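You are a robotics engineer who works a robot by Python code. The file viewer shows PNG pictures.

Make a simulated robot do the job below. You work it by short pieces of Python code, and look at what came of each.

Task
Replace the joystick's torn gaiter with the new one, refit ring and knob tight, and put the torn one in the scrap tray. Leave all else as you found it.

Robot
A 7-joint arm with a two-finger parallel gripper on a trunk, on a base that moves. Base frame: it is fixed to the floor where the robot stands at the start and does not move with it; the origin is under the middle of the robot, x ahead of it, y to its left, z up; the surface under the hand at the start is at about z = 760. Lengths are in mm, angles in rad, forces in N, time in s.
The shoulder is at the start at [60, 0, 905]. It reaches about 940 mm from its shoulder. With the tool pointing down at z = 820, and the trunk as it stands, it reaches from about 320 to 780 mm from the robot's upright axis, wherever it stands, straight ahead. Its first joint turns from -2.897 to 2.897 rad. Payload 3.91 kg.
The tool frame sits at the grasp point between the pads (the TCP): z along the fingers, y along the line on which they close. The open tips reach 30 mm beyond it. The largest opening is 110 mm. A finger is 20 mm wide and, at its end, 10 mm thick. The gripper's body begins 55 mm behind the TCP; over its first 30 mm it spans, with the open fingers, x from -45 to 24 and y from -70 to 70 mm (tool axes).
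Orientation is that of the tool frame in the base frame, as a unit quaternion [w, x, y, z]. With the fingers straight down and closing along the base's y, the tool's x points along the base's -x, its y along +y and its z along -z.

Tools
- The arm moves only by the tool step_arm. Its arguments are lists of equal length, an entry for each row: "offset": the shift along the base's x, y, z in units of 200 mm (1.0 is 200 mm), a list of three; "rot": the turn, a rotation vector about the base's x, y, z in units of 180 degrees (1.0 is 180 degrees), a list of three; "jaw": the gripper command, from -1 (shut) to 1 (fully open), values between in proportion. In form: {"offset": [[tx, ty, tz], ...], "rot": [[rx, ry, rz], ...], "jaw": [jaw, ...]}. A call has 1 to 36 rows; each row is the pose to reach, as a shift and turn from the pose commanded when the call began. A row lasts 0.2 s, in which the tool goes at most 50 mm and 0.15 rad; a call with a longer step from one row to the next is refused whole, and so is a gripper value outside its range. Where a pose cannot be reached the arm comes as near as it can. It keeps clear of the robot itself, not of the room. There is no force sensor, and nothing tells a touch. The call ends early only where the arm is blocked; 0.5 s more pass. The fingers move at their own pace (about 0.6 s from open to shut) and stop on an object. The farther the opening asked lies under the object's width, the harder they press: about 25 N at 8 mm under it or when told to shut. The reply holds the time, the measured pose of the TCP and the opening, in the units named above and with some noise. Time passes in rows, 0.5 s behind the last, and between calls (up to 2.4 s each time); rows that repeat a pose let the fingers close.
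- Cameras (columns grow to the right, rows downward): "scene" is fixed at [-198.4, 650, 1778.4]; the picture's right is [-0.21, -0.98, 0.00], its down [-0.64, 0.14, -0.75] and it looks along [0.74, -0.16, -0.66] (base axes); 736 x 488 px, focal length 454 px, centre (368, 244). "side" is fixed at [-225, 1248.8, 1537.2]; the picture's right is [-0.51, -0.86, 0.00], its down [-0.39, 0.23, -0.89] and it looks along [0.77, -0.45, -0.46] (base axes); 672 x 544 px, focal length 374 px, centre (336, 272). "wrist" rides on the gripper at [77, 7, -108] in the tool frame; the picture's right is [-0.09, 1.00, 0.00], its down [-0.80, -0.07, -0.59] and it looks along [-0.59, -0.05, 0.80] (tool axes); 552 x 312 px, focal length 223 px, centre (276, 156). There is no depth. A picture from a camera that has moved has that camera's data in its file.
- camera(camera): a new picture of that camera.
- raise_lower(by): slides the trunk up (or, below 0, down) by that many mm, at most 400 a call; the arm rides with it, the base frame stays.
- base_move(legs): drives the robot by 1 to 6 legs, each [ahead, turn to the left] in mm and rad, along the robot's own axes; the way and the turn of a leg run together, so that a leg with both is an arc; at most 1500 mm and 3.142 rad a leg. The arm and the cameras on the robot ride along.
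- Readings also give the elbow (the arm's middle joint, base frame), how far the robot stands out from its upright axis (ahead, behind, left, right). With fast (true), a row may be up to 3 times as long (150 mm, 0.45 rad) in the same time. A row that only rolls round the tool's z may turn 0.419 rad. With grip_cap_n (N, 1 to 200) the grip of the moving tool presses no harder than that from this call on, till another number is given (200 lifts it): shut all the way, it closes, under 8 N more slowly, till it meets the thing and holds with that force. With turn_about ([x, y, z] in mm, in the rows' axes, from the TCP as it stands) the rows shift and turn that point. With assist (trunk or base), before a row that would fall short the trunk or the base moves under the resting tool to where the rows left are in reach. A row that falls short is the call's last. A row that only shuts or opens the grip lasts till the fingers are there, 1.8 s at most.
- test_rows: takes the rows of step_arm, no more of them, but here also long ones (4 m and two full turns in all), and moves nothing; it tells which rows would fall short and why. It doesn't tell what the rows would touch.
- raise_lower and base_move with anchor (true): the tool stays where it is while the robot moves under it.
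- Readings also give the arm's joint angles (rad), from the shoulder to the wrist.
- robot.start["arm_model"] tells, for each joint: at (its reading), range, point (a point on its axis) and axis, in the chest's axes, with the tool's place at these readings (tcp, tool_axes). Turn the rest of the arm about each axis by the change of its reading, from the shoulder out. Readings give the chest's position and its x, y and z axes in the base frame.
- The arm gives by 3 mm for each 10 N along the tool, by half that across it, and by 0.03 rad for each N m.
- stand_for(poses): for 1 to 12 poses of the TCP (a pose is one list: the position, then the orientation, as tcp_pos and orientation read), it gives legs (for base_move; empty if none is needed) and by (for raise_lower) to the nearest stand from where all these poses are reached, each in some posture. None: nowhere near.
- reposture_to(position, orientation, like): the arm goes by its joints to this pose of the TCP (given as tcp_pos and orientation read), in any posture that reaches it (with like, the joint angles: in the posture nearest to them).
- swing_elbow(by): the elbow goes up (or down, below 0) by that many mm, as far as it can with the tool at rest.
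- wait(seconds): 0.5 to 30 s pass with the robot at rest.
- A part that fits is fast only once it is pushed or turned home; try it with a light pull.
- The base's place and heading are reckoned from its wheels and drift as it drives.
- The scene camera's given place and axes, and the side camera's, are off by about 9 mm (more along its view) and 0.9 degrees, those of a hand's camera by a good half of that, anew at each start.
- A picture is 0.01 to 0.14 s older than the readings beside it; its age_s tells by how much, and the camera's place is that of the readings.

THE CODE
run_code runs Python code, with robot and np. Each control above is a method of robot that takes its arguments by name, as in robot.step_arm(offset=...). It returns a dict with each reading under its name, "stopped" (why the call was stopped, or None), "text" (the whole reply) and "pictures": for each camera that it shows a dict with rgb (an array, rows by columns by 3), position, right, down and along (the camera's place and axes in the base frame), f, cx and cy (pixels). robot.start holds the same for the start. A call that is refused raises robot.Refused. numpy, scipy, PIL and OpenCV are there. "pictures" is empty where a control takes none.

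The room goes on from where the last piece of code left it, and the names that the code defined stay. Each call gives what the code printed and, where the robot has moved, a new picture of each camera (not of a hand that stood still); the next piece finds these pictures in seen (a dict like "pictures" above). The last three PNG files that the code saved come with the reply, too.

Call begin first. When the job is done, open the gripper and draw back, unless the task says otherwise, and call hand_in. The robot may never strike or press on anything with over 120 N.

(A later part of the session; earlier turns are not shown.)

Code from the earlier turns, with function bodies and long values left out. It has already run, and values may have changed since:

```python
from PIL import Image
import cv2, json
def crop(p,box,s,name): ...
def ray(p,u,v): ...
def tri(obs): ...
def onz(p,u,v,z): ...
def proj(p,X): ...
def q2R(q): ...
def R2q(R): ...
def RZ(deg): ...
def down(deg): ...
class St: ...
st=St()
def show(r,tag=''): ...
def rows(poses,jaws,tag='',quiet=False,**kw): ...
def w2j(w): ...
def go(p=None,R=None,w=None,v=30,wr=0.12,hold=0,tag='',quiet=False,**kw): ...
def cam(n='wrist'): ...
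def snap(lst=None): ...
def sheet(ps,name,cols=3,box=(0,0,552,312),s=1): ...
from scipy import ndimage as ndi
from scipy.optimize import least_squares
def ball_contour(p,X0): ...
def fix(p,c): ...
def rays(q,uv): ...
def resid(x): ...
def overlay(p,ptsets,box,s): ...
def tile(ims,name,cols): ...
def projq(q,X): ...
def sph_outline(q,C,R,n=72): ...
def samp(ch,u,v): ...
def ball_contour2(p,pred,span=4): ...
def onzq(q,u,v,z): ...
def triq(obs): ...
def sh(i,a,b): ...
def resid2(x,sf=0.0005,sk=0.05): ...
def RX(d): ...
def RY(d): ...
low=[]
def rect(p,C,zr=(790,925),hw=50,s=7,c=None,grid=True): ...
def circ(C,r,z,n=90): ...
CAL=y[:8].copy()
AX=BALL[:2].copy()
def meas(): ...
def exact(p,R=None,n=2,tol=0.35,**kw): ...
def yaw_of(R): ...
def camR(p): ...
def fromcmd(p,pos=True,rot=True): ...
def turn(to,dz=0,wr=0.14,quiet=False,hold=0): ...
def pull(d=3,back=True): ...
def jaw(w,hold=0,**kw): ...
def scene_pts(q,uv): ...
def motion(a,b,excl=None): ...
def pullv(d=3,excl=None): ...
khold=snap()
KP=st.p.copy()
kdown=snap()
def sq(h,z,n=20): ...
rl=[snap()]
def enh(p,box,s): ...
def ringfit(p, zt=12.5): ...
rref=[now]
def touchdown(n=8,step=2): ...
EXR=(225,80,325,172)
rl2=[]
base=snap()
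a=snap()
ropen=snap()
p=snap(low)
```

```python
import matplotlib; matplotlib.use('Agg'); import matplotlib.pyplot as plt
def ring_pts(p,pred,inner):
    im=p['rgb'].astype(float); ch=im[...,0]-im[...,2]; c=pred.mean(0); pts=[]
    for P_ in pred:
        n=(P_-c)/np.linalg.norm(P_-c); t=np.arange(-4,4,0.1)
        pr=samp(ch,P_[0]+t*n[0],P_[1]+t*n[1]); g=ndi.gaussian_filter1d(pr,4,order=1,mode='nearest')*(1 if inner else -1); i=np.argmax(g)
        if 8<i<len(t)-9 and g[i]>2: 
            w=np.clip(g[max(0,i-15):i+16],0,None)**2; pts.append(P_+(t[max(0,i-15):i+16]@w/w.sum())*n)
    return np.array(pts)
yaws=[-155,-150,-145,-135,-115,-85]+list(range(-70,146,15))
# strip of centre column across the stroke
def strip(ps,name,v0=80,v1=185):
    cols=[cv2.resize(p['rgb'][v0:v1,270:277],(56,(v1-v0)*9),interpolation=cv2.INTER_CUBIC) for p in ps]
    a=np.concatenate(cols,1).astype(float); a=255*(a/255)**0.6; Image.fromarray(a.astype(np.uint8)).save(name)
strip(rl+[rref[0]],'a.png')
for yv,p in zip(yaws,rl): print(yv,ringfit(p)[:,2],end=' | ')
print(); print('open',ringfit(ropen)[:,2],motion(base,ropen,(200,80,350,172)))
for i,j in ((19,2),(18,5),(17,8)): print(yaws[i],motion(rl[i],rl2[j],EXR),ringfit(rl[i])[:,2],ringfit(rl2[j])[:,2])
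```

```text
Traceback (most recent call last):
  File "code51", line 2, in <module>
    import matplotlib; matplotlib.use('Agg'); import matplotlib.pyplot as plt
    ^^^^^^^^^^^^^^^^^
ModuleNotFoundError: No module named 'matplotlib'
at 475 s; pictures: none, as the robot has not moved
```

```python
yaws=[-155,-150,-145,-135,-115,-85]+list(range(-70,146,15))
def strip(ps,name,v0=80,v1=185):
    cols=[cv2.resize(p['rgb'][v0:v1,270:277],(56,(v1-v0)*9),interpolation=cv2.INTER_CUBIC) for p in ps]
    a=np.concatenate(cols,1).astype(float); a=255*(a/255)**0.6; Image.fromarray(a.astype(np.uint8)).save(name)
strip(rl+[rref[0]],'a.png')
for yv,p in zip(yaws,rl): print(yv,ringfit(p)[:,2],end=' | ')
print(); print('open',ringfit(ropen)[:,2],motion(base,ropen,(200,80,350,172)))
for i,j in ((19,2),(18,5),(17,8)): print(yaws[i],motion(rl[i],rl2[j],EXR),ringfit(rl[i])[:,2],ringfit(rl2[j])[:,2])
print(motion(low[2],low[-1],(225,20,325,172)))
def prof(p,u0):
    im=p['rgb'].astype(float); t=np.arange(10,75,0.1); return t,np.stack([np.mean([samp(im[...,k],np.full_like(t,u0+du),t) for du in range(-3,4)],0) for k in range(3)],1)
for p in (low[0],low[1],low[2],low[-1]):
    ch=p['rgb'].astype(float); m=(ch[...,0]-ch[...,2]>70)[:70,220:330]; u0=220+np.nonzero(m)[1].mean()
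    t,pr=prof(p,u0); g=ndi.gaussian_filter1d(pr[:,0]-pr[:,2],5,order=1); 
    gl=ndi.gaussian_filter1d(pr.sum(1),5); k=(t>12)&(t<27)
    print('u0 %.1f ring bottom %.2f inner top %.2f housing highlight %.2f'%(u0,t[np.argmax(g)],t[np.argmin(g)],t[k][np.argmax(gl[k])]))
```

```text
-155 [ 88.6 105.5] | -150 [ 88.8 105.6] | -145 [ 89.  105.6] | -135 [ 88.4 104.9] | -115 [ 89.  105.8] | -85 [ 87.8 104.6] | -70 [ 88.4 105.3] | -55 [ 89.8 106.6] | -40 [ 88.8 105.9] | -25 [ 88.2 105.2] | -10 [ 88.  105.2] | 5 [ 87.9 105.1] | 20 [ 89.5 106.6] | 35 [ 90.3 107.3] | 50 [ 90.5 106.7] | 65 [ 89.1 105.8] | 80 [ 89.4 106.1] | 95 [ 90.  106.7] | 110 [ 89.3 106.5] | 125 [ 88.6 105.4] | 140 [ 89.2 105.9] | 
open [ 91.1 108.6] (array([-0.48, -0.09, -1.74]), array([-0.12,  0.09, -0.13]), 51, 0.1)
125 (array([ 0.49, -1.24, -0.9 ]), array([0.42, 0.05, 1.65]), 55, 0.34) [ 88.6 105.4] [ 90.2 107.4]
110 (array([-0.11,  0.07, -2.12]), array([-0.19, -0.02,  1.72]), 62, 0.25) [ 89.3 106.5] [ 90.4 107.9]
95 (array([-0.05,  0.51, -1.96]), array([ 0.04, -0.07,  0.62]), 27, 0.14) [ 90.  106.7] [ 90.3 107.9]
(array([-2.22, -3.16, -0.25]), array([-0.02, -0.2 ,  0.11]), 99, 0.23)
u0 272.2 ring bottom 29.90 inner top 50.50 housing highlight 20.50
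u0 271.9 ring bottom 30.60 inner top 51.20 housing highlight 21.50
u0 269.1 ring bottom 32.80 inner top 53.20 housing highlight 23.60
u0 269.9 ring bottom 30.50 inner top 51.70 housing highlight 21.50
at 475 s; pictures: a.png
```

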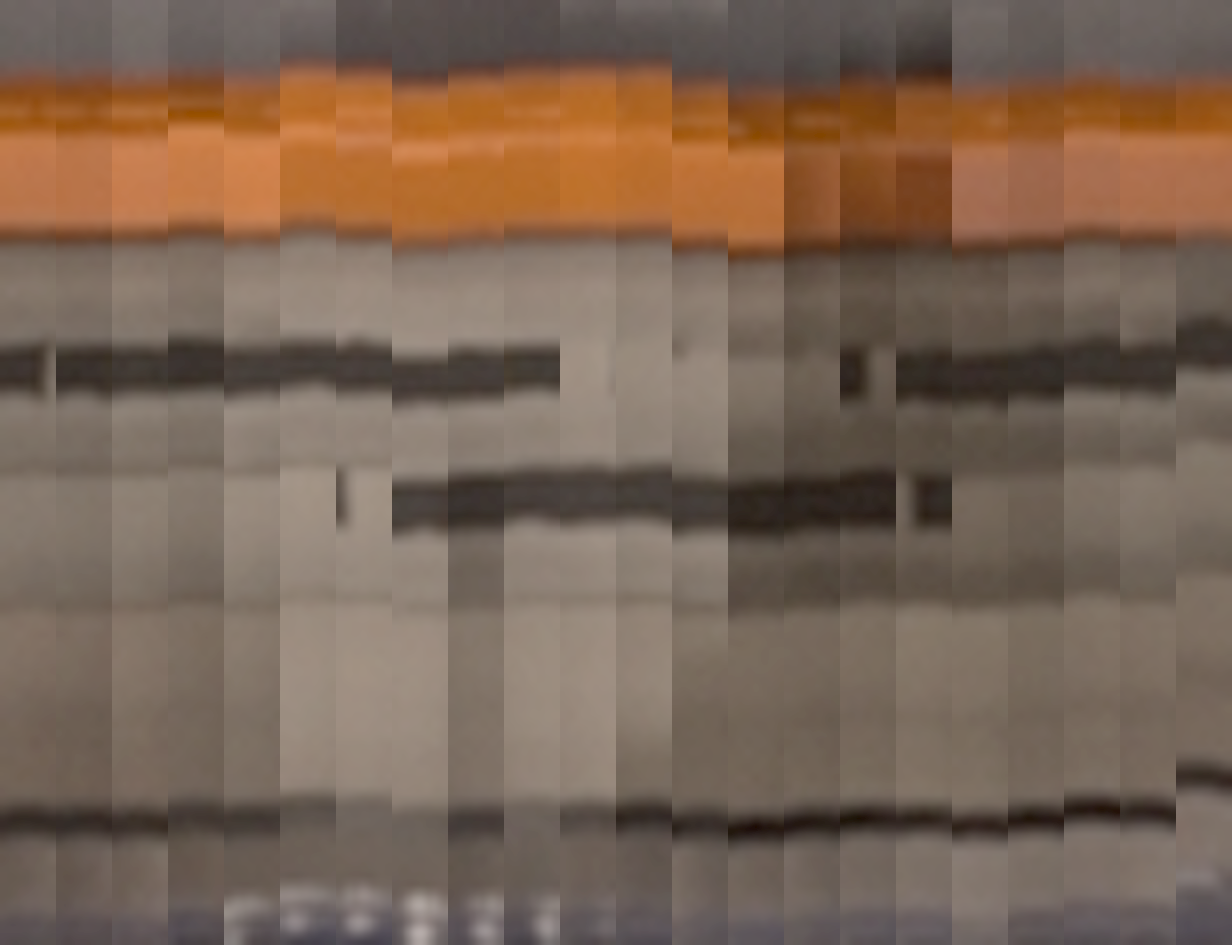

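```python
go([501,90,1000],quiet=True)
go([501,0.5,965],down(-45),quiet=True); st.yaw=-45.
go([501,0.5,900],w=72,quiet=True); go([501,0.5,850],v=12,quiet=True); go([501,0.5,838.5],v=3,hold=1,quiet=True)
jaw(64,1); t0=snap()
jaw(0,6,grip_cap_n=2); show(st.last); t1=snap(); print(ringfit(t0)[:,2],ringfit(t1)[:,2])
for z in (840,841.5,843,844.5):
    r=go([501,0.5,z],v=0.75,quiet=True,hold=1); a=snap(); m=motion(t1,a,EXR); print(z,r['tcp_pos'],m,r['grip_width'],ringfit(a)[:,2])
tile([overlay(x_,[],(210,60,340,190),4.5) for x_ in [t1,a]],'a.png',2)
```

```text
t 486.6 tcp [500.7, -1.1, 838.4] err [-0.3 -1.6 -0.1] rerr(deg) [ 0.26  0.02 -0.28] w 59.8 j [ 0.38  0.36  0.46  1.99 -0.21  0.84  0.97]  
[ 88.7 105.9] [ 88.9 106.4]
840 [500.6, -0.1, 839.4] (array([0.09, 0.1 , 1.92]), array([ 0.01, -0.02,  0.01]), 52, 0.1) 59.8 [ 88.9 106.4]
841.5 [500.1, 0.1, 839.8] (array([0.27, 0.1 , 3.93]), array([ 0.1 ,  0.04, -0.02]), 52, 0.15) 59.8 [ 88.9 106.4]
843 [501.1, 0.7, 842.5] (array([0.05, 0.25, 5.07]), array([ 0.03, -0.04,  0.02]), 52, 0.16) 59.8 [ 88.9 106.3]
844.5 [500.7, -0.3, 844.5] (array([0.06, 0.38, 6.88]), array([ 0.  , -0.06,  0.02]), 52, 0.23) 59.8 [ 88.9 106.4]
at 492 s; pictures: scene, wrist, side, a.png
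```

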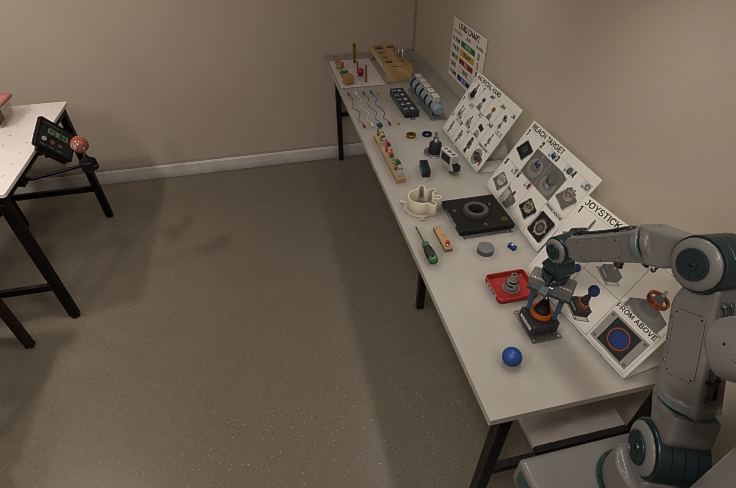

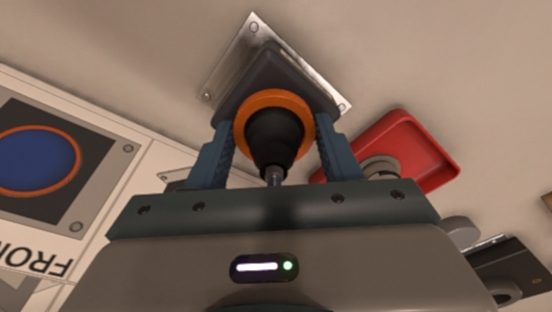

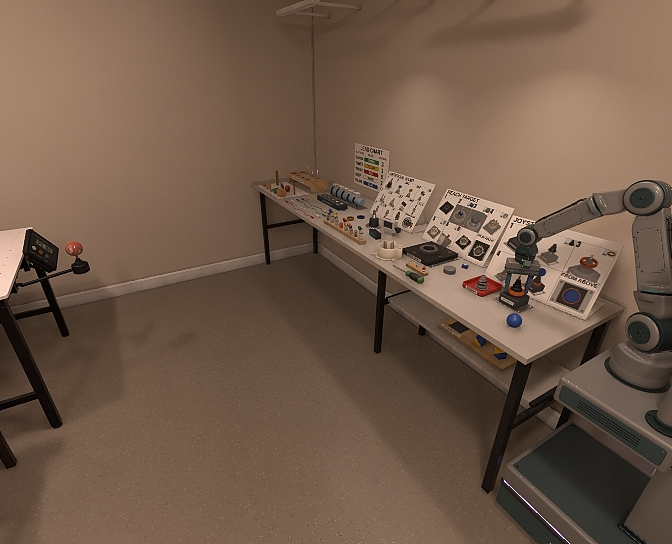

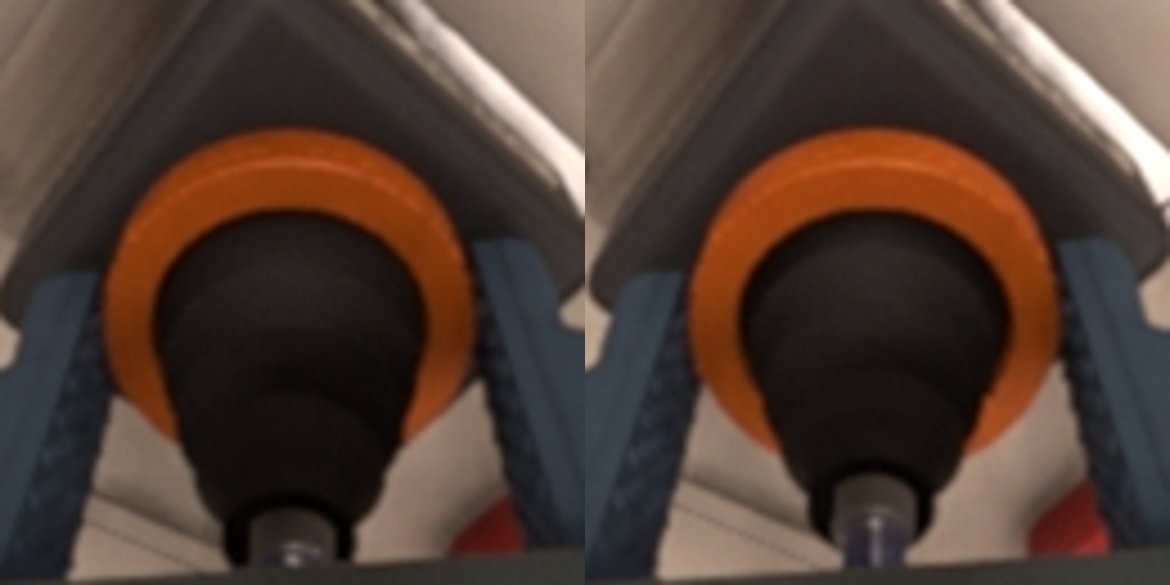

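```python
jaw(0,3,grip_cap_n=200); show(st.last)
go([501,0.5,865],v=3,quiet=True); go([501,0.5,845],v=3,quiet=True,hold=1)
a=snap(); print(motion(t1,a,EXR),ringfit(a)[:,2])
for z in (843,842,841,840,839,838,837,836,835,833):
    r=go([501,0.5,z],v=1,quiet=True,hold=1); a=snap(); m=motion(t1,a,EXR); print(z,r['tcp_pos'],m,r['grip_width'],ringfit(a)[:,2])
e1=a
```

```text
t 493.0 tcp [500.8, -0.3, 844.4] err [-0.2 -0.8 -0.1] rerr(deg) [ 0.26  0.02 -0.18] w 58.8 j [ 0.39  0.35  0.46  1.98 -0.2   0.86  0.97]  
(array([ 0.09, -0.3 ,  6.96]), array([ 0.22,  0.08, -0.06]), 52, 0.27) [ 88.8 106.4]
843 [499.2, -0.7, 842.3] (array([-0.77,  0.15,  5.54]), array([ 0.07,  0.03, -0.03]), 52, 0.19) 58.8 [ 88.9 106.5]
842 [501.3, -0.2, 840.8] (array([0.06, 0.13, 4.35]), array([ 0.01, -0.04,  0.02]), 52, 0.2) 58.8 [ 88.8 106.4]
841 [499.5, -0.2, 840.9] (array([-0.29,  0.32,  3.11]), array([ 0.01, -0.1 , -0.01]), 52, 0.12) 58.8 [ 88.8 106.4]
840 [499.1, 0.4, 839.3] (array([-0.13, -0.11,  1.78]), array([ 0.03, -0.06, -0.  ]), 52, 0.13) 58.8 [ 88.9 106.4]
839 [500.8, -0.8, 837.6] (array([-0.42,  0.11,  0.68]), array([-0.02, -0.19,  0.  ]), 52, 0.1) 58.8 [ 88.9 106.4]
838 [499.8, -0.8, 838.3] (array([0.43, 0.44, 0.48]), array([ 0.05, -0.08,  0.01]), 52, 0.12) 58.8 [ 88.9 106.4]
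837 [500.3, -0.5, 838.7] (array([0.46, 0.45, 0.49]), array([ 0.04, -0.05,  0.01]), 52, 0.12) 58.8 [ 88.9 106.5]
836 [500.3, -0.5, 838.7] (array([0.47, 0.42, 0.52]), array([ 0.06, -0.04,  0.01]), 52, 0.11) 58.8 [ 88.9 106.5]
835 [500.3, -0.5, 838.7] (array([0.39, 0.44, 0.36]), array([-0.05, -0.12, -0.03]), 52, 0.12) 58.8 [ 88.9 106.5]
833 [500.2, -0.4, 838.7] (array([0.31, 0.47, 0.27]), array([-0.06, -0.22, -0.04]), 52, 0.15) 58.8 [ 88.9 106.6]
at 508 s; pictures: scene, wrist, side
```

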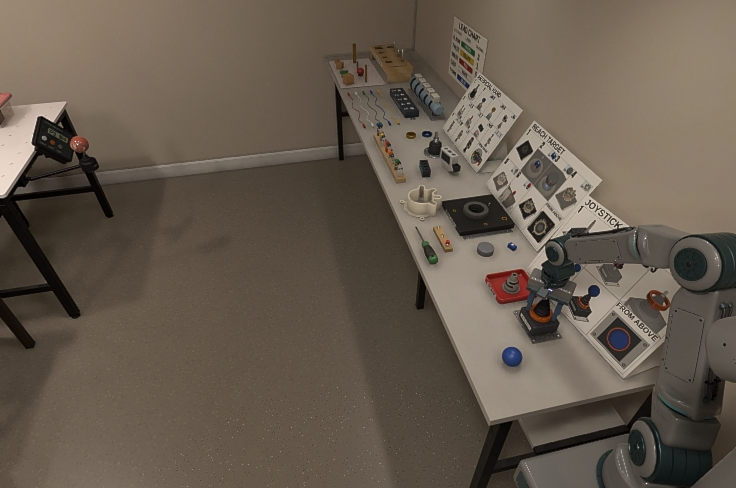

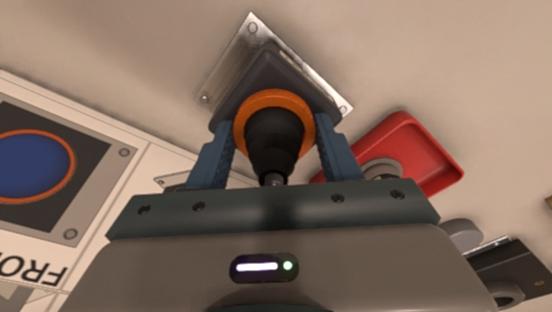

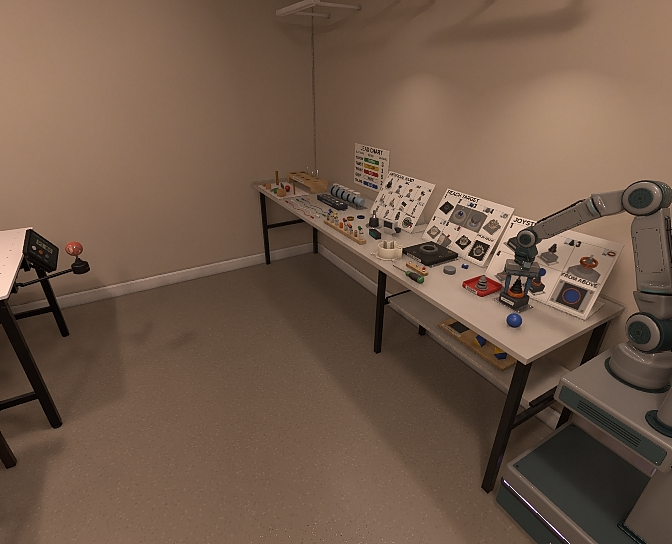

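```python
def softtest(cap,z0=838.5,zs=(840,841.5,843,844.5)):
    go([501,0.5,z0],v=2,quiet=True,hold=1); jaw(66,2); s0=snap()
    jaw(0,7,grip_cap_n=cap); s1=snap(); print('cap',cap,'w',st.last['grip_width'],ringfit(s0)[:,2],ringfit(s1)[:,2],motion(t1,s1,EXR)[0] if abs(st.yaw+45)<1 else '')
    for z in zs:
        r=go([501,0.5,z],v=0.75,quiet=True,hold=1); a=snap(); m=motion(s1,a,EXR); print('  ',z,m[0],r['grip_width'],ringfit(a)[:,2])
    return s1,a
s1,a=softtest(2)
tile([overlay(x_,[],(210,60,340,190),4.5) for x_ in [s1,a]],'a.png',2)
```

```text
cap 2 w 59.4 [ 90.2 107.7] [ 90.2 107.8] [-0.3   1.12  0.13]
   840 [ 0.2  -0.15  0.5 ] 59.6 [ 89.8 107.4]
   841.5 [ 0.17 -0.21  1.85] 59.4 [ 89.  106.5]
   843 [-0.19 -0.    4.23] 59.4 [ 88.1 105.3]
   844.5 [-0.05 -0.1   5.77] 59.5 [ 87.2 104.1]
at 518 s; pictures: scene, wrist, side, a.png
```

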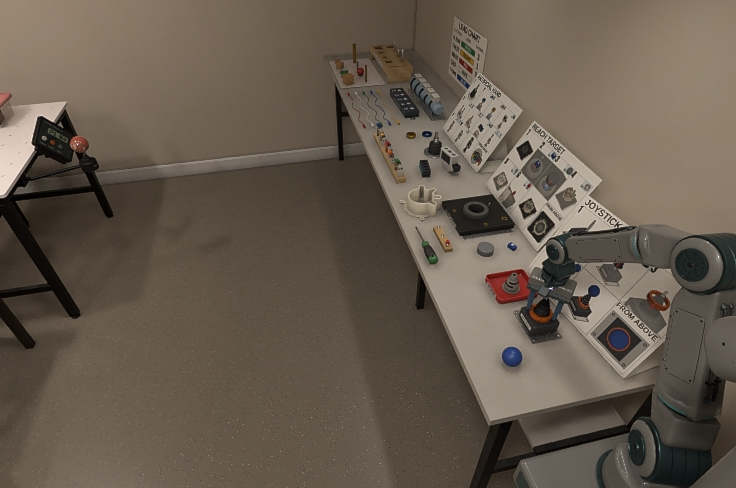

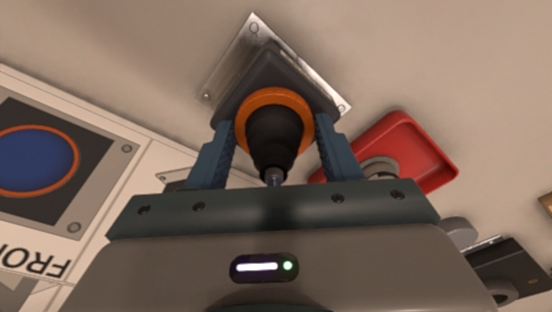

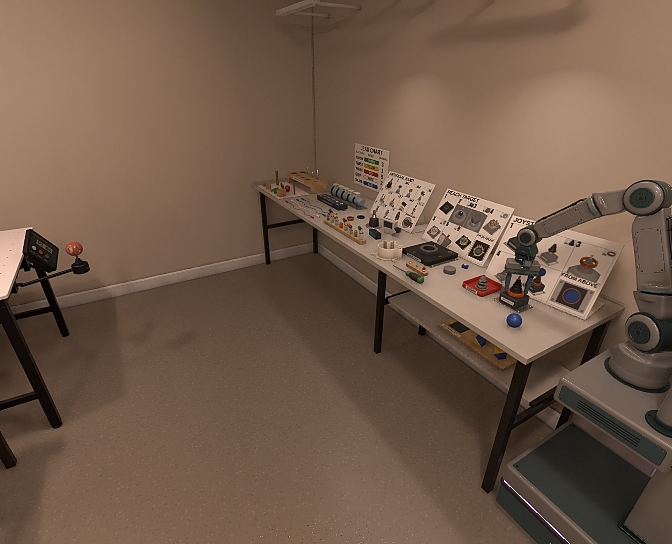

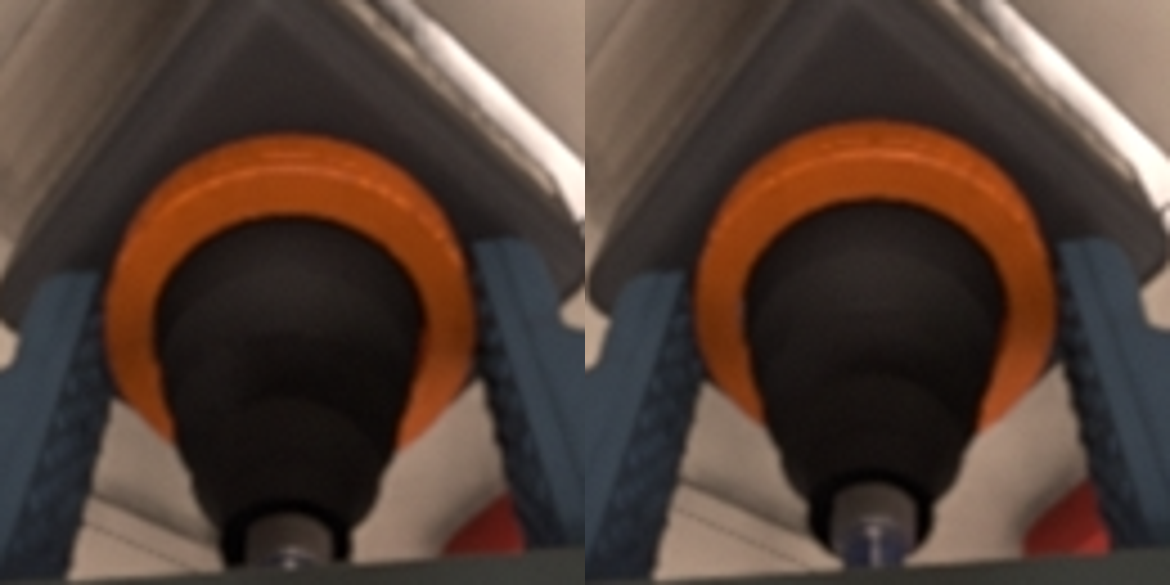

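```python
jaw(68,2,grip_cap_n=200); go([501,0.5,839],v=2,quiet=True,hold=1)
out=[]
for t in range(-45,-111,-6):
    turn(t,wr=0.14,quiet=True); jaw(63,0); jaw(0,1); out.append((t,st.last['grip_width'])); jaw(68,1)
print(out)
a=snap(); print(ringfit(a)[:,2])
```

```text
[(-45, 59.1), (-51, 58.7), (-57, 57.4), (-63, 57.7), (-69, 58.5), (-75, 59.1), (-81, 58.6), (-87, 57.5), (-93, 57.8), (-99, 58.7), (-105, 59.0)]
[ 89.5 106.9]
at 551 s; pictures: scene, wrist, side
```

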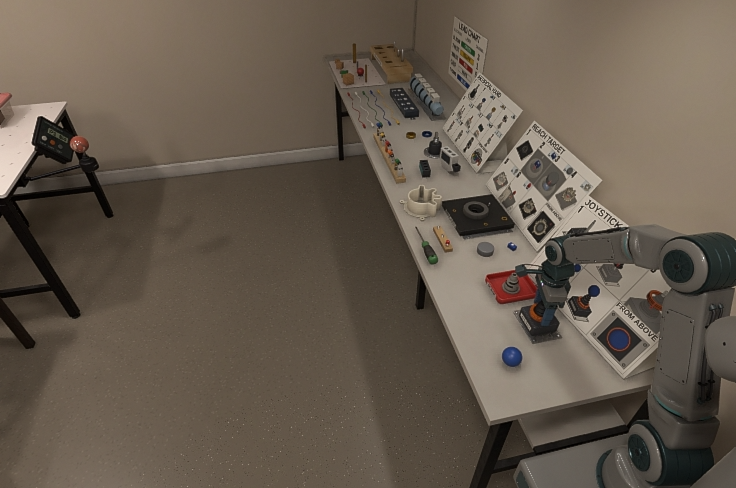

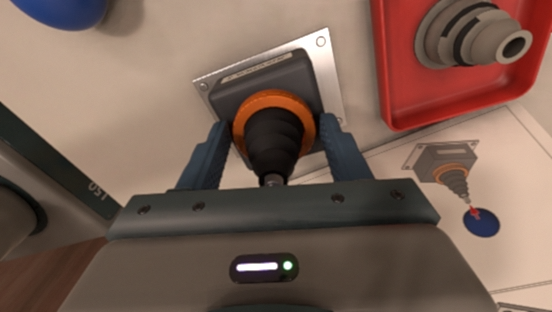

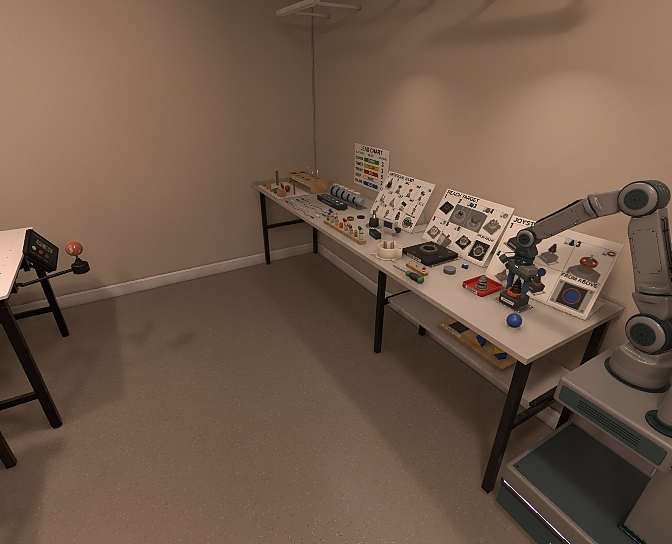

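```python
turn(120,wr=0.35,hold=1,quiet=True); print(st.last['elbow'])
go([501,0.5,839.5],quiet=True,hold=1)
jaw(63,0); jaw(0,1); go([501,0.5,838],quiet=True); cw=[snap()]
out=[]
for t in range(113,-152,-7):
    r=turn(t,wr=0.07,quiet=True); e=np.degrees((q2R(r['orientation'])*st.R.inv()).as_rotvec())[2]; p=cam(); cw.append(p)
    out.append((t,round(e,2),r['grip_width'],r['tcp_pos'][2],ringfit(p)[1,2].round(1)))
    if r['stopped']: break
for o in out: print(*o)
```

```text
[230.0, -148.2, 1214.7]
113 -0.16 57.2 837.3 106.6
106 0.01 57.2 837.3 106.1
99 0.41 57.2 837.2 106.6
92 0.27 57.2 839.3 106.1
85 0.06 57.2 839.4 106.0
78 0.39 57.2 839.4 106.0
71 -0.12 57.2 839.4 105.9
64 0.27 57.2 839.5 105.9
57 0.23 57.2 839.4 106.5
50 0.05 57.2 839.4 106.2
43 0.18 57.2 839.4 106.3
36 0.25 57.2 839.4 106.6
29 0.18 57.2 839.4 106.5
22 -0.1 57.2 838.4 106.4
15 0.17 57.2 838.4 106.3
8 0.26 57.2 838.5 106.1
1 0.15 57.2 838.4 106.2
-6 -0.19 57.2 838.4 106.1
-13 0.14 57.2 838.4 106.2
-20 -0.04 57.2 838.4 106.1
-27 -0.07 57.2 838.4 106.1
-34 0.03 57.2 838.4 106.1
-41 0.25 57.2 839.2 106.0
-48 0.1 57.2 839.2 106.0
-55 0.23 57.2 839.2 106.1
-62 -0.26 57.2 839.2 106.0
-69 0.03 57.2 839.2 106.1
-76 0.22 57.2 839.2 106.0
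-83 0.38 57.2 839.2 106.0
-90 -0.16 57.2 839.0 106.0
-97 0.35 57.2 838.9 106.0
-104 0.03 57.2 838.9 106.1
-111 0.22 57.2 838.9 106.2
-118 0.16 57.2 838.9 106.1
-125 0.28 57.2 838.9 106.2
-132 0.16 57.2 839.0 106.1
-139 0.07 57.2 839.0 106.2
-146 0.3 57.2 838.9 106.2
at 586 s; pictures: scene, wrist, side
```

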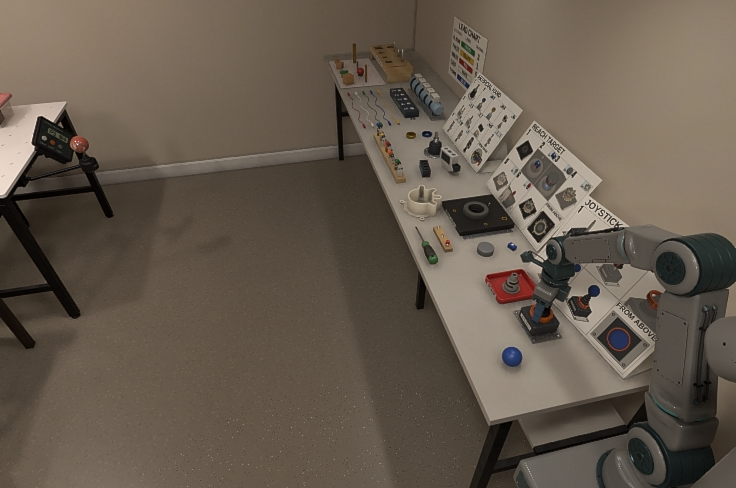

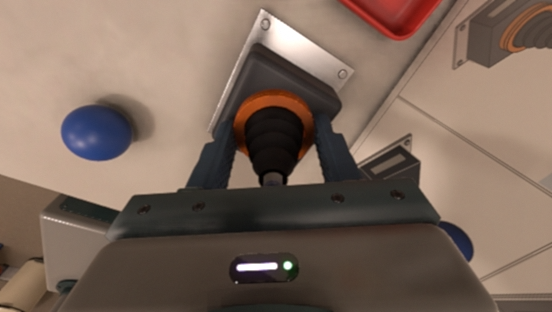

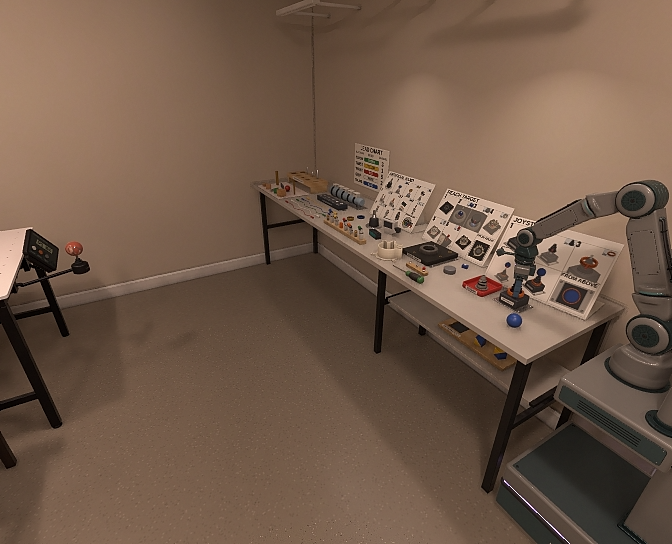

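```python
b0=snap(); print(ringfit(b0)[:,2])
for z in (838.5,839,839.5,840,840.5,841,841.5,842,842.5,843):
    r=go([501,0.5,z],v=1,quiet=True,hold=1); a=snap(); m=motion(b0,a,EXR); print(z,r['tcp_pos'],m,r['grip_width'],ringfit(a)[:,2])
    if m[0][2]>2: break
```

```text
[ 89.3 106.2]
838.5 [500.1, -1.1, 838.9] (array([ 0.01, -0.01, -0.02]), array([-0.01,  0.01, -0.02]), 69, 0.02) 57.2 [ 89.3 106.1]
839 [499.9, -0.9, 839.0] (array([-0.27,  0.22,  0.09]), array([ 0.03, -0.11, -0.06]), 69, 0.06) 57.2 [ 89.3 106.3]
839.5 [499.8, -0.8, 839.0] (array([-0.39,  0.3 ,  0.12]), array([ 0.04, -0.13, -0.02]), 69, 0.06) 57.2 [ 89.2 106.2]
840 [499.8, -0.7, 839.0] (array([-0.42,  0.25,  0.16]), array([ 0.06, -0.13, -0.  ]), 68, 0.08) 57.2 [ 89.2 106.1]
840.5 [499.9, -1.0, 839.4] (array([-0.12, -0.07,  0.87]), array([ 0.1 , -0.08,  0.05]), 69, 0.07) 57.2 [ 89.2 106.2]
841 [500.2, 0.2, 841.3] (array([-0.36,  0.16,  1.72]), array([ 0.13, -0.15, -0.01]), 69, 0.1) 57.2 [ 89.1 106.1]
841.5 [500.2, 0.2, 841.4] (array([-0.34,  0.18,  1.81]), array([ 0.13, -0.14, -0.  ]), 69, 0.1) 57.2 [ 89.2 106.1]
842 [500.4, 0.0, 841.2] (array([-0.18,  0.21,  2.65]), array([ 0.08, -0.04,  0.01]), 69, 0.11) 57.2 [ 89.1 106.1]
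at 594 s; pictures: scene, wrist, side
```

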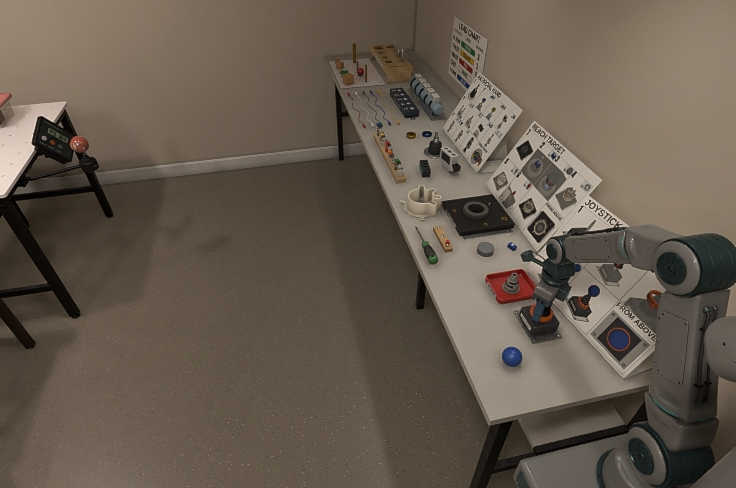

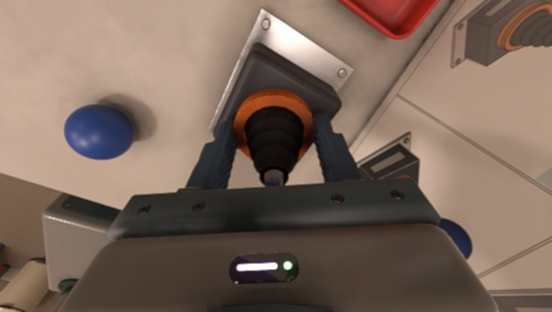

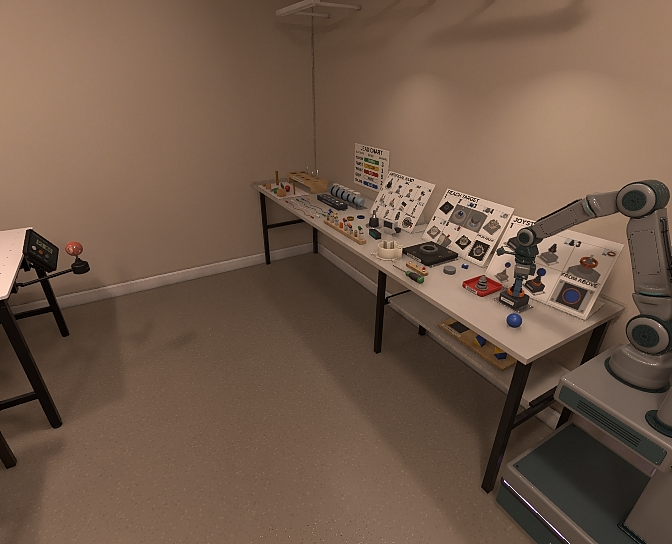

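```python
go([501,0.5,868],v=3,quiet=True); turn(120,wr=0.14,quiet=True); print(st.last['elbow'])
go([501,0.5,846],v=3,quiet=True,hold=1)
for z in (843,841.5,840.5,839.5,838.5,837.5,836.5):
    r=go([501,0.5,z],v=1,quiet=True,hold=1); a=snap(); m=motion(cw[0],a,EXR); print(z,r['tcp_pos'],m,r['grip_width'],ringfit(a)[:,2])
print(ringfit(cw[0])[:,2])
go([501,0.5,837.5],quiet=True)
cw2=[snap()]
for k,t in enumerate(range(113,40,-7)):
    r=turn(t,wr=0.07,quiet=True); e=np.degrees((q2R(r['orientation'])*st.R.inv()).as_rotvec())[2]; p=cam(); cw2.append(p); m=motion(cw[k+1],p,EXR)
    print(t,round(e,2),r['grip_width'],r['tcp_pos'][2],ringfit(p)[1,2].round(1),'vs loose',m[0],m[1][2].round(2),m[2:])
    if r['stopped']: break
```

```text
[208.4, -114.1, 1237.7]
843 [500.5, 0.3, 842.4] (array([-0.15,  0.27,  3.92]), array([-0.18,  0.01, -0.1 ]), 98, 0.18) 57.2 [ 89.1 106.1]
841.5 [499.7, -1.1, 840.7] (array([ 0.1 , -0.22,  2.51]), array([-0.01,  0.06, -0.1 ]), 98, 0.11) 57.2 [ 89.2 106.5]
840.5 [500.1, -0.7, 840.1] (array([-0.21,  0.27,  1.24]), array([-0.24, -0.04, -0.09]), 96, 0.13) 57.2 [ 89.2 106. ]
839.5 [500.8, 0.4, 839.3] (array([0.52, 0.41, 0.81]), array([ 0.08, -0.  , -0.09]), 97, 0.1) 57.2 [ 89.3 106.1]
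838.5 [501.3, 0.8, 839.7] (array([0.49, 0.46, 0.74]), array([ 0.04, -0.05, -0.08]), 97, 0.09) 57.2 [ 89.3 106. ]
837.5 [501.3, 0.8, 839.7] (array([0.49, 0.54, 0.74]), array([-0.04, -0.06, -0.09]), 97, 0.1) 57.2 [ 89.4 106. ]
836.5 [501.3, 0.9, 839.7] (array([0.49, 0.53, 0.76]), array([-0.05, -0.04, -0.09]), 97, 0.1) 57.2 [ 89.3 106. ]
[ 89.3 106. ]
113 1.4 57.2 839.3 106.1 vs loose [0.05 0.62 1.25] 1.67 (143, 0.5)
106 1.25 57.2 839.2 105.8 vs loose [0.36 0.27 0.57] 1.39 (107, 0.19)
99 1.39 57.2 839.2 105.9 vs loose [0.35 0.58 0.58] 1.21 (48, 0.12)
92 1.49 57.2 839.2 105.9 vs loose [ 0.03 -0.22  0.54] 1.22 (51, 0.09)
85 0.95 57.2 839.2 105.7 vs loose [0.61 0.73 0.52] 1.06 (57, 0.15)
78 1.29 57.2 839.2 105.4 vs loose [0.62 0.45 0.63] 1.11 (137, 0.16)
71 1.34 57.2 839.2 105.6 vs loose [0.64 0.88 0.61] 1.41 (121, 0.26)
64 1.66 57.3 839.2 105.8 vs loose [0.68 0.94 0.47] 1.59 (96, 0.24)
57 0.64 57.5 838.9 106.9 vs loose [0.72 0.13 0.1 ] 0.44 (118, 0.16)
50 1.08 57.7 838.8 106.8 vs loose [0.41 0.43 0.03] 1.08 (116, 0.28)
43 1.05 57.7 838.5 106.9 vs loose [ 0.37  0.59 -0.02] 0.92 (133, 0.26)
at 623 s; pictures: scene, wrist, side
```

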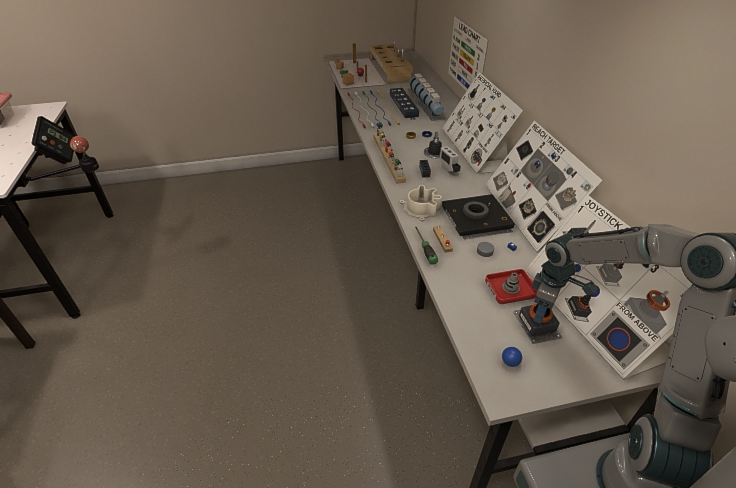

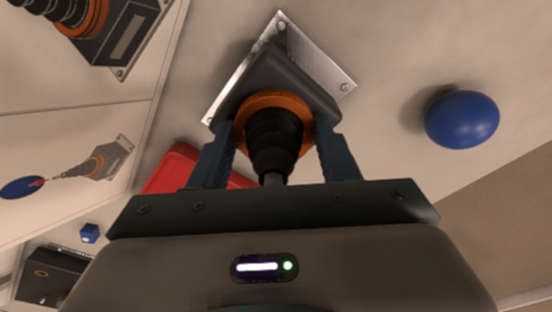

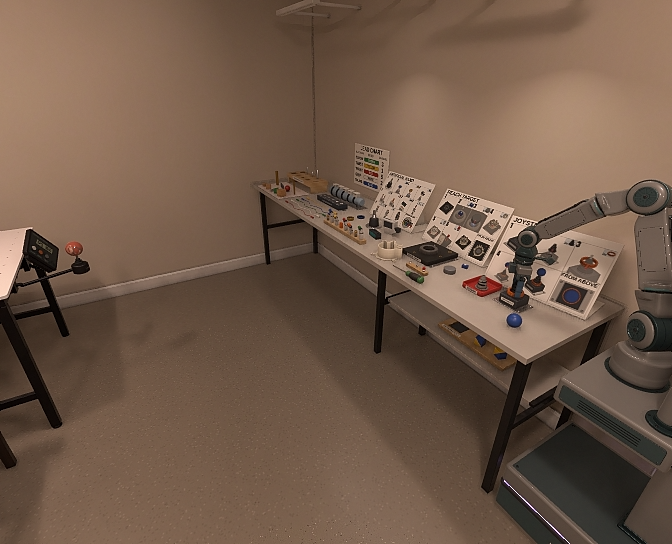

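```python
turn(44,wr=0.07,quiet=True)
b0=snap(); print(ringfit(b0)[:,2])
for z in (838.5,839.5,840.5,841,841.5,842,842.5,843,843.5):
    r=go([501,0.5,z],v=1,quiet=True,hold=1); a=snap(); m=motion(b0,a,EXR); print(z,r['tcp_pos'],m,r['grip_width'],ringfit(a)[:,2])
    if m[0][2]>2: break
```

```text
[ 90.1 106.8]
838.5 [500.0, -0.9, 838.5] (array([ 0.01, -0.02, -0.  ]), array([ 0.02, -0.  ,  0.01]), 89, 0.02) 57.6 [ 90.1 106.9]
839.5 [500.0, -0.9, 838.5] (array([-0.03, -0.01,  0.02]), array([-0.  , -0.01,  0.04]), 89, 0.03) 57.6 [ 90.  106.9]
840.5 [499.9, -0.9, 838.5] (array([-0.11,  0.  ,  0.02]), array([-0.08,  0.  ,  0.09]), 89, 0.06) 57.6 [ 90.1 107.1]
841 [499.9, -1.0, 838.6] (array([-0.18, -0.  ,  0.08]), array([-0.12,  0.03,  0.19]), 89, 0.1) 57.6 [ 90.1 107.3]
841.5 [499.9, -1.0, 838.5] (array([-0.25,  0.09,  0.12]), array([-0.19,  0.03,  0.2 ]), 89, 0.1) 57.4 [ 90.1 107.6]
842 [499.9, -1.0, 838.5] (array([-0.27,  0.08,  0.12]), array([-0.2 ,  0.05,  0.19]), 89, 0.11) 57.4 [ 90.1 107.6]
842.5 [499.9, -1.1, 838.6] (array([ 0.03, -0.16,  3.34]), array([0.07, 0.11, 0.09]), 89, 0.16) 57.4 [ 90.1 107.7]
at 631 s; pictures: scene, wrist, side
```

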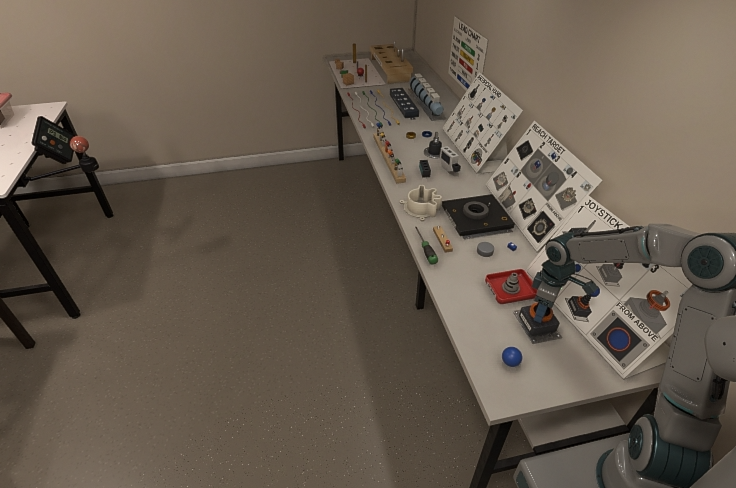

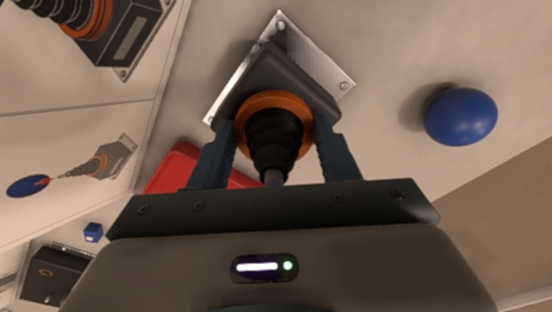

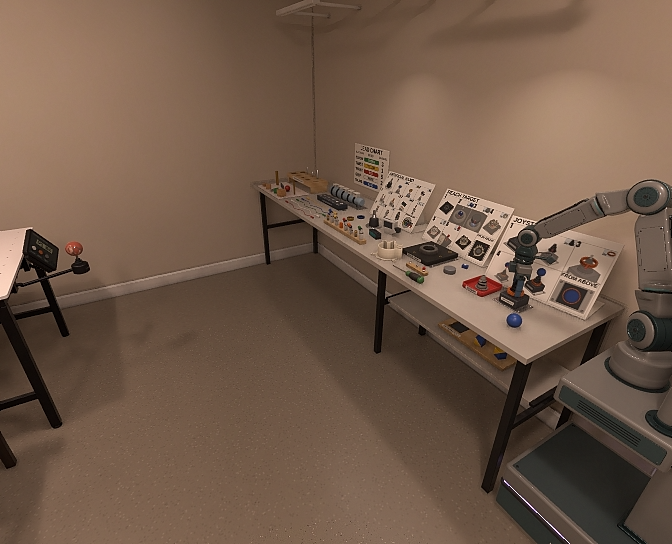

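```python
go([501,0.5,838],v=1.5,quiet=True,hold=1); jaw(66,2); go([501,0.5,839.5],quiet=True,hold=1); loose=snap()
jaw(62,1); jaw(0,7,grip_cap_n=4); jaw(0,2,grip_cap_n=200); lg=snap(); print('w',st.last['grip_width'],ringfit(loose)[:,2],ringfit(lg)[:,2])
go([501,0.5,868],v=3,quiet=True); go([501,0.5,846],v=3,quiet=True,hold=1)
for z in (843,841.5,840.5,839.5,838.5,837.5,836.5,835.5):
    r=go([501,0.5,z],v=1,quiet=True,hold=1); a=snap(); m=motion(lg,a,EXR); print(z,r['tcp_pos'],m,r['grip_width'],ringfit(a)[:,2])
s1,a=softtest(2,z0=839.5,zs=(841,842.5,844,845.5))
```

```text
w 57.3 [ 90.1 107.2] [ 90.  106.9]
843 [499.9, -1.9, 842.2] (array([-0.1 , -0.72,  3.57]), array([ 0.  , -0.02, -0.02]), 96, 0.15) 57.4 [ 89.4 107. ]
841.5 [501.3, -0.1, 840.1] (array([-0.47, -0.23,  2.45]), array([-0.04, -0.01, -0.02]), 96, 0.14) 57.4 [ 89.7 106.8]
840.5 [499.9, 0.7, 839.0] (array([-0.43, -0.22,  1.34]), array([-0.01, -0.01, -0.02]), 96, 0.12) 57.4 [ 89.9 106.8]
839.5 [499.3, 0.2, 838.7] (array([-0.28, -0.21,  0.17]), array([ 0.03,  0.04, -0.03]), 96, 0.13) 57.4 [ 89.9 106.8]
838.5 [501.4, -0.4, 838.4] (array([ 0.22, -0.16,  0.34]), array([ 0.12, -0.05,  0.13]), 96, 0.1) 57.4 [ 90.2 106.8]
837.5 [501.4, -0.4, 838.4] (array([ 0.16, -0.13,  0.35]), array([ 0.09, -0.08,  0.17]), 96, 0.11) 57.4 [ 90.1 106.8]
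836.5 [501.3, -0.4, 838.4] (array([ 0.15, -0.2 ,  0.31]), array([ 0.08, -0.13,  0.19]), 96, 0.09) 57.1 [ 90.  106.8]
835.5 [501.3, -0.4, 838.3] (array([-0.03, -0.05,  0.32]), array([-0.07, -0.16,  0.19]), 96, 0.09) 57.1 [ 90.  106.9]
cap 2 w 57.9 [ 90.1 106.8] [ 90.3 106.9] 
   841 [-0.12 -0.02  1.17] 58.0 [ 89.7 106.7]
   842.5 [-0.04 -0.04  2.58] 58.0 [ 88.9 105.7]
   844 [-0.08  0.08  3.93] 58.0 [ 88.2 104.7]
   845.5 [-0.07 -0.02  5.68] 58.0 [ 87.4 103.7]
at 661 s; pictures: scene, wrist, side
```

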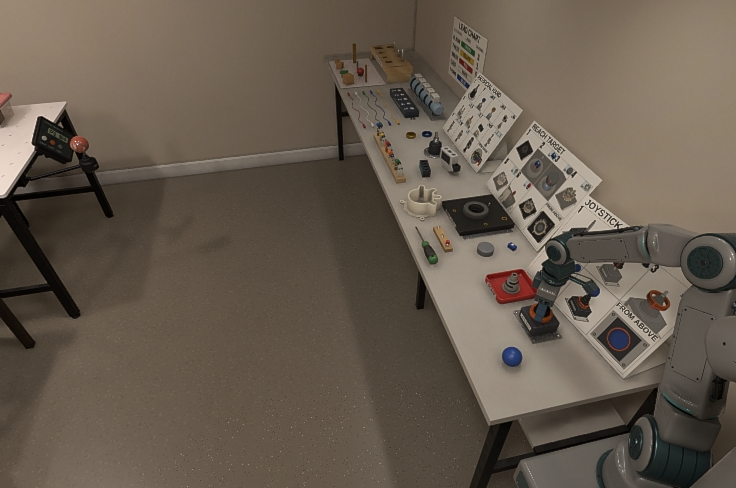

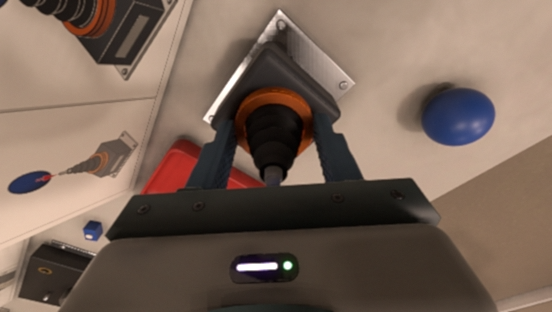

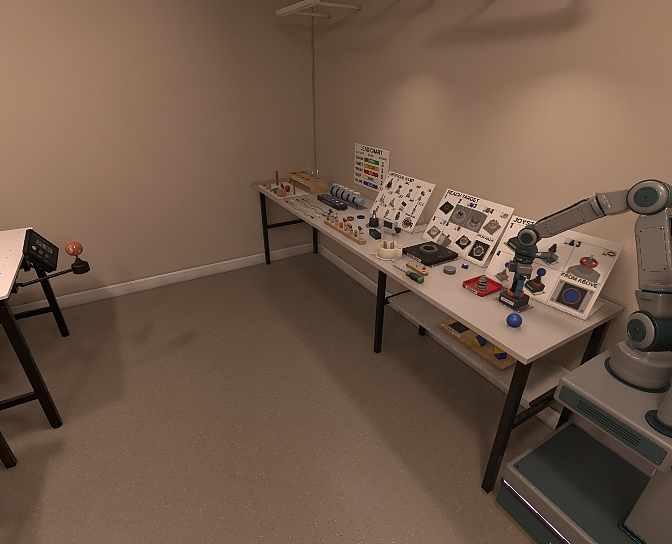

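```python
jaw(66,5)
s1,a=softtest(2,z0=839.5,zs=(841,842.5,844,845.5))
jaw(72,6); print(st.last['grip_width'])
go([501,0.5,900],v=8,quiet=True,grip_cap_n=200); ringset=snap()
go([501,0.5,960],quiet=True); turn(20,wr=0.3,quiet=True)
go([405,130,960],w=70,quiet=True); go([405,130,850],quiet=True); a=snap(); go(KP,v=6,hold=1); b=snap()
def ballpos(p,guess):
    q=fix(p,CAL); c=ball_contour2(p,sph_outline(q,guess,25.2)); d=rays(q,c)
    def f(X):
        w=X-q['position'];D=np.linalg.norm(w); return (np.arccos(np.clip(d@w/D,-1,1))-np.arcsin(25.2/D))*q['f']
    s=least_squares(f,guess,loss='soft_l1',f_scale=0.3); return s.x,c
def ballpix(p,guess):
    c=ballpos(p,guess)[1]; e=cv2.fitEllipse(c.astype(np.float32)); return np.r_[e[0],e[1]]
G=np.array([405,130,783.])
print(ballpix(kdown,G),ballpix(b,G),ballpix(khold,np.array([501,0.5,952.])))
tile([overlay(x_,[],(200,70,350,190),3.2) for x_ in [kdown,b,khold]],'a.png',3)
```

```text
cap 2 w 57.8 [ 90.3 107.7] [ 90.5 107.8] 
   841 [-0.02 -0.1   0.09] 57.8 [ 90.4 107.7]
   842.5 [-0.39 -0.48  1.93] 57.8 [ 90.3 107.5]
   844 [-0.11 -0.63  2.89] 58.0 [ 89.9 106.7]
   845.5 [ 0.37 -0.15  5.75] 58.0 [ 87.2 103.9]
72.0
 t 684.7 tcp [404.3, 130.8, 796.0] err [-0.7  0.8  0. ] rerr(deg) [ 0.11  0.02 -0.08] w 69.9 j [ 0.27  0.32  0.71  2.26 -0.35  0.66  0.35]  
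[274.26 138.85  72.73  73.38] [274.98 138.09  72.41  73.05] [274.17 138.03  72.04  73.31]
at 685 s; pictures: scene, wrist, side, a.png
```

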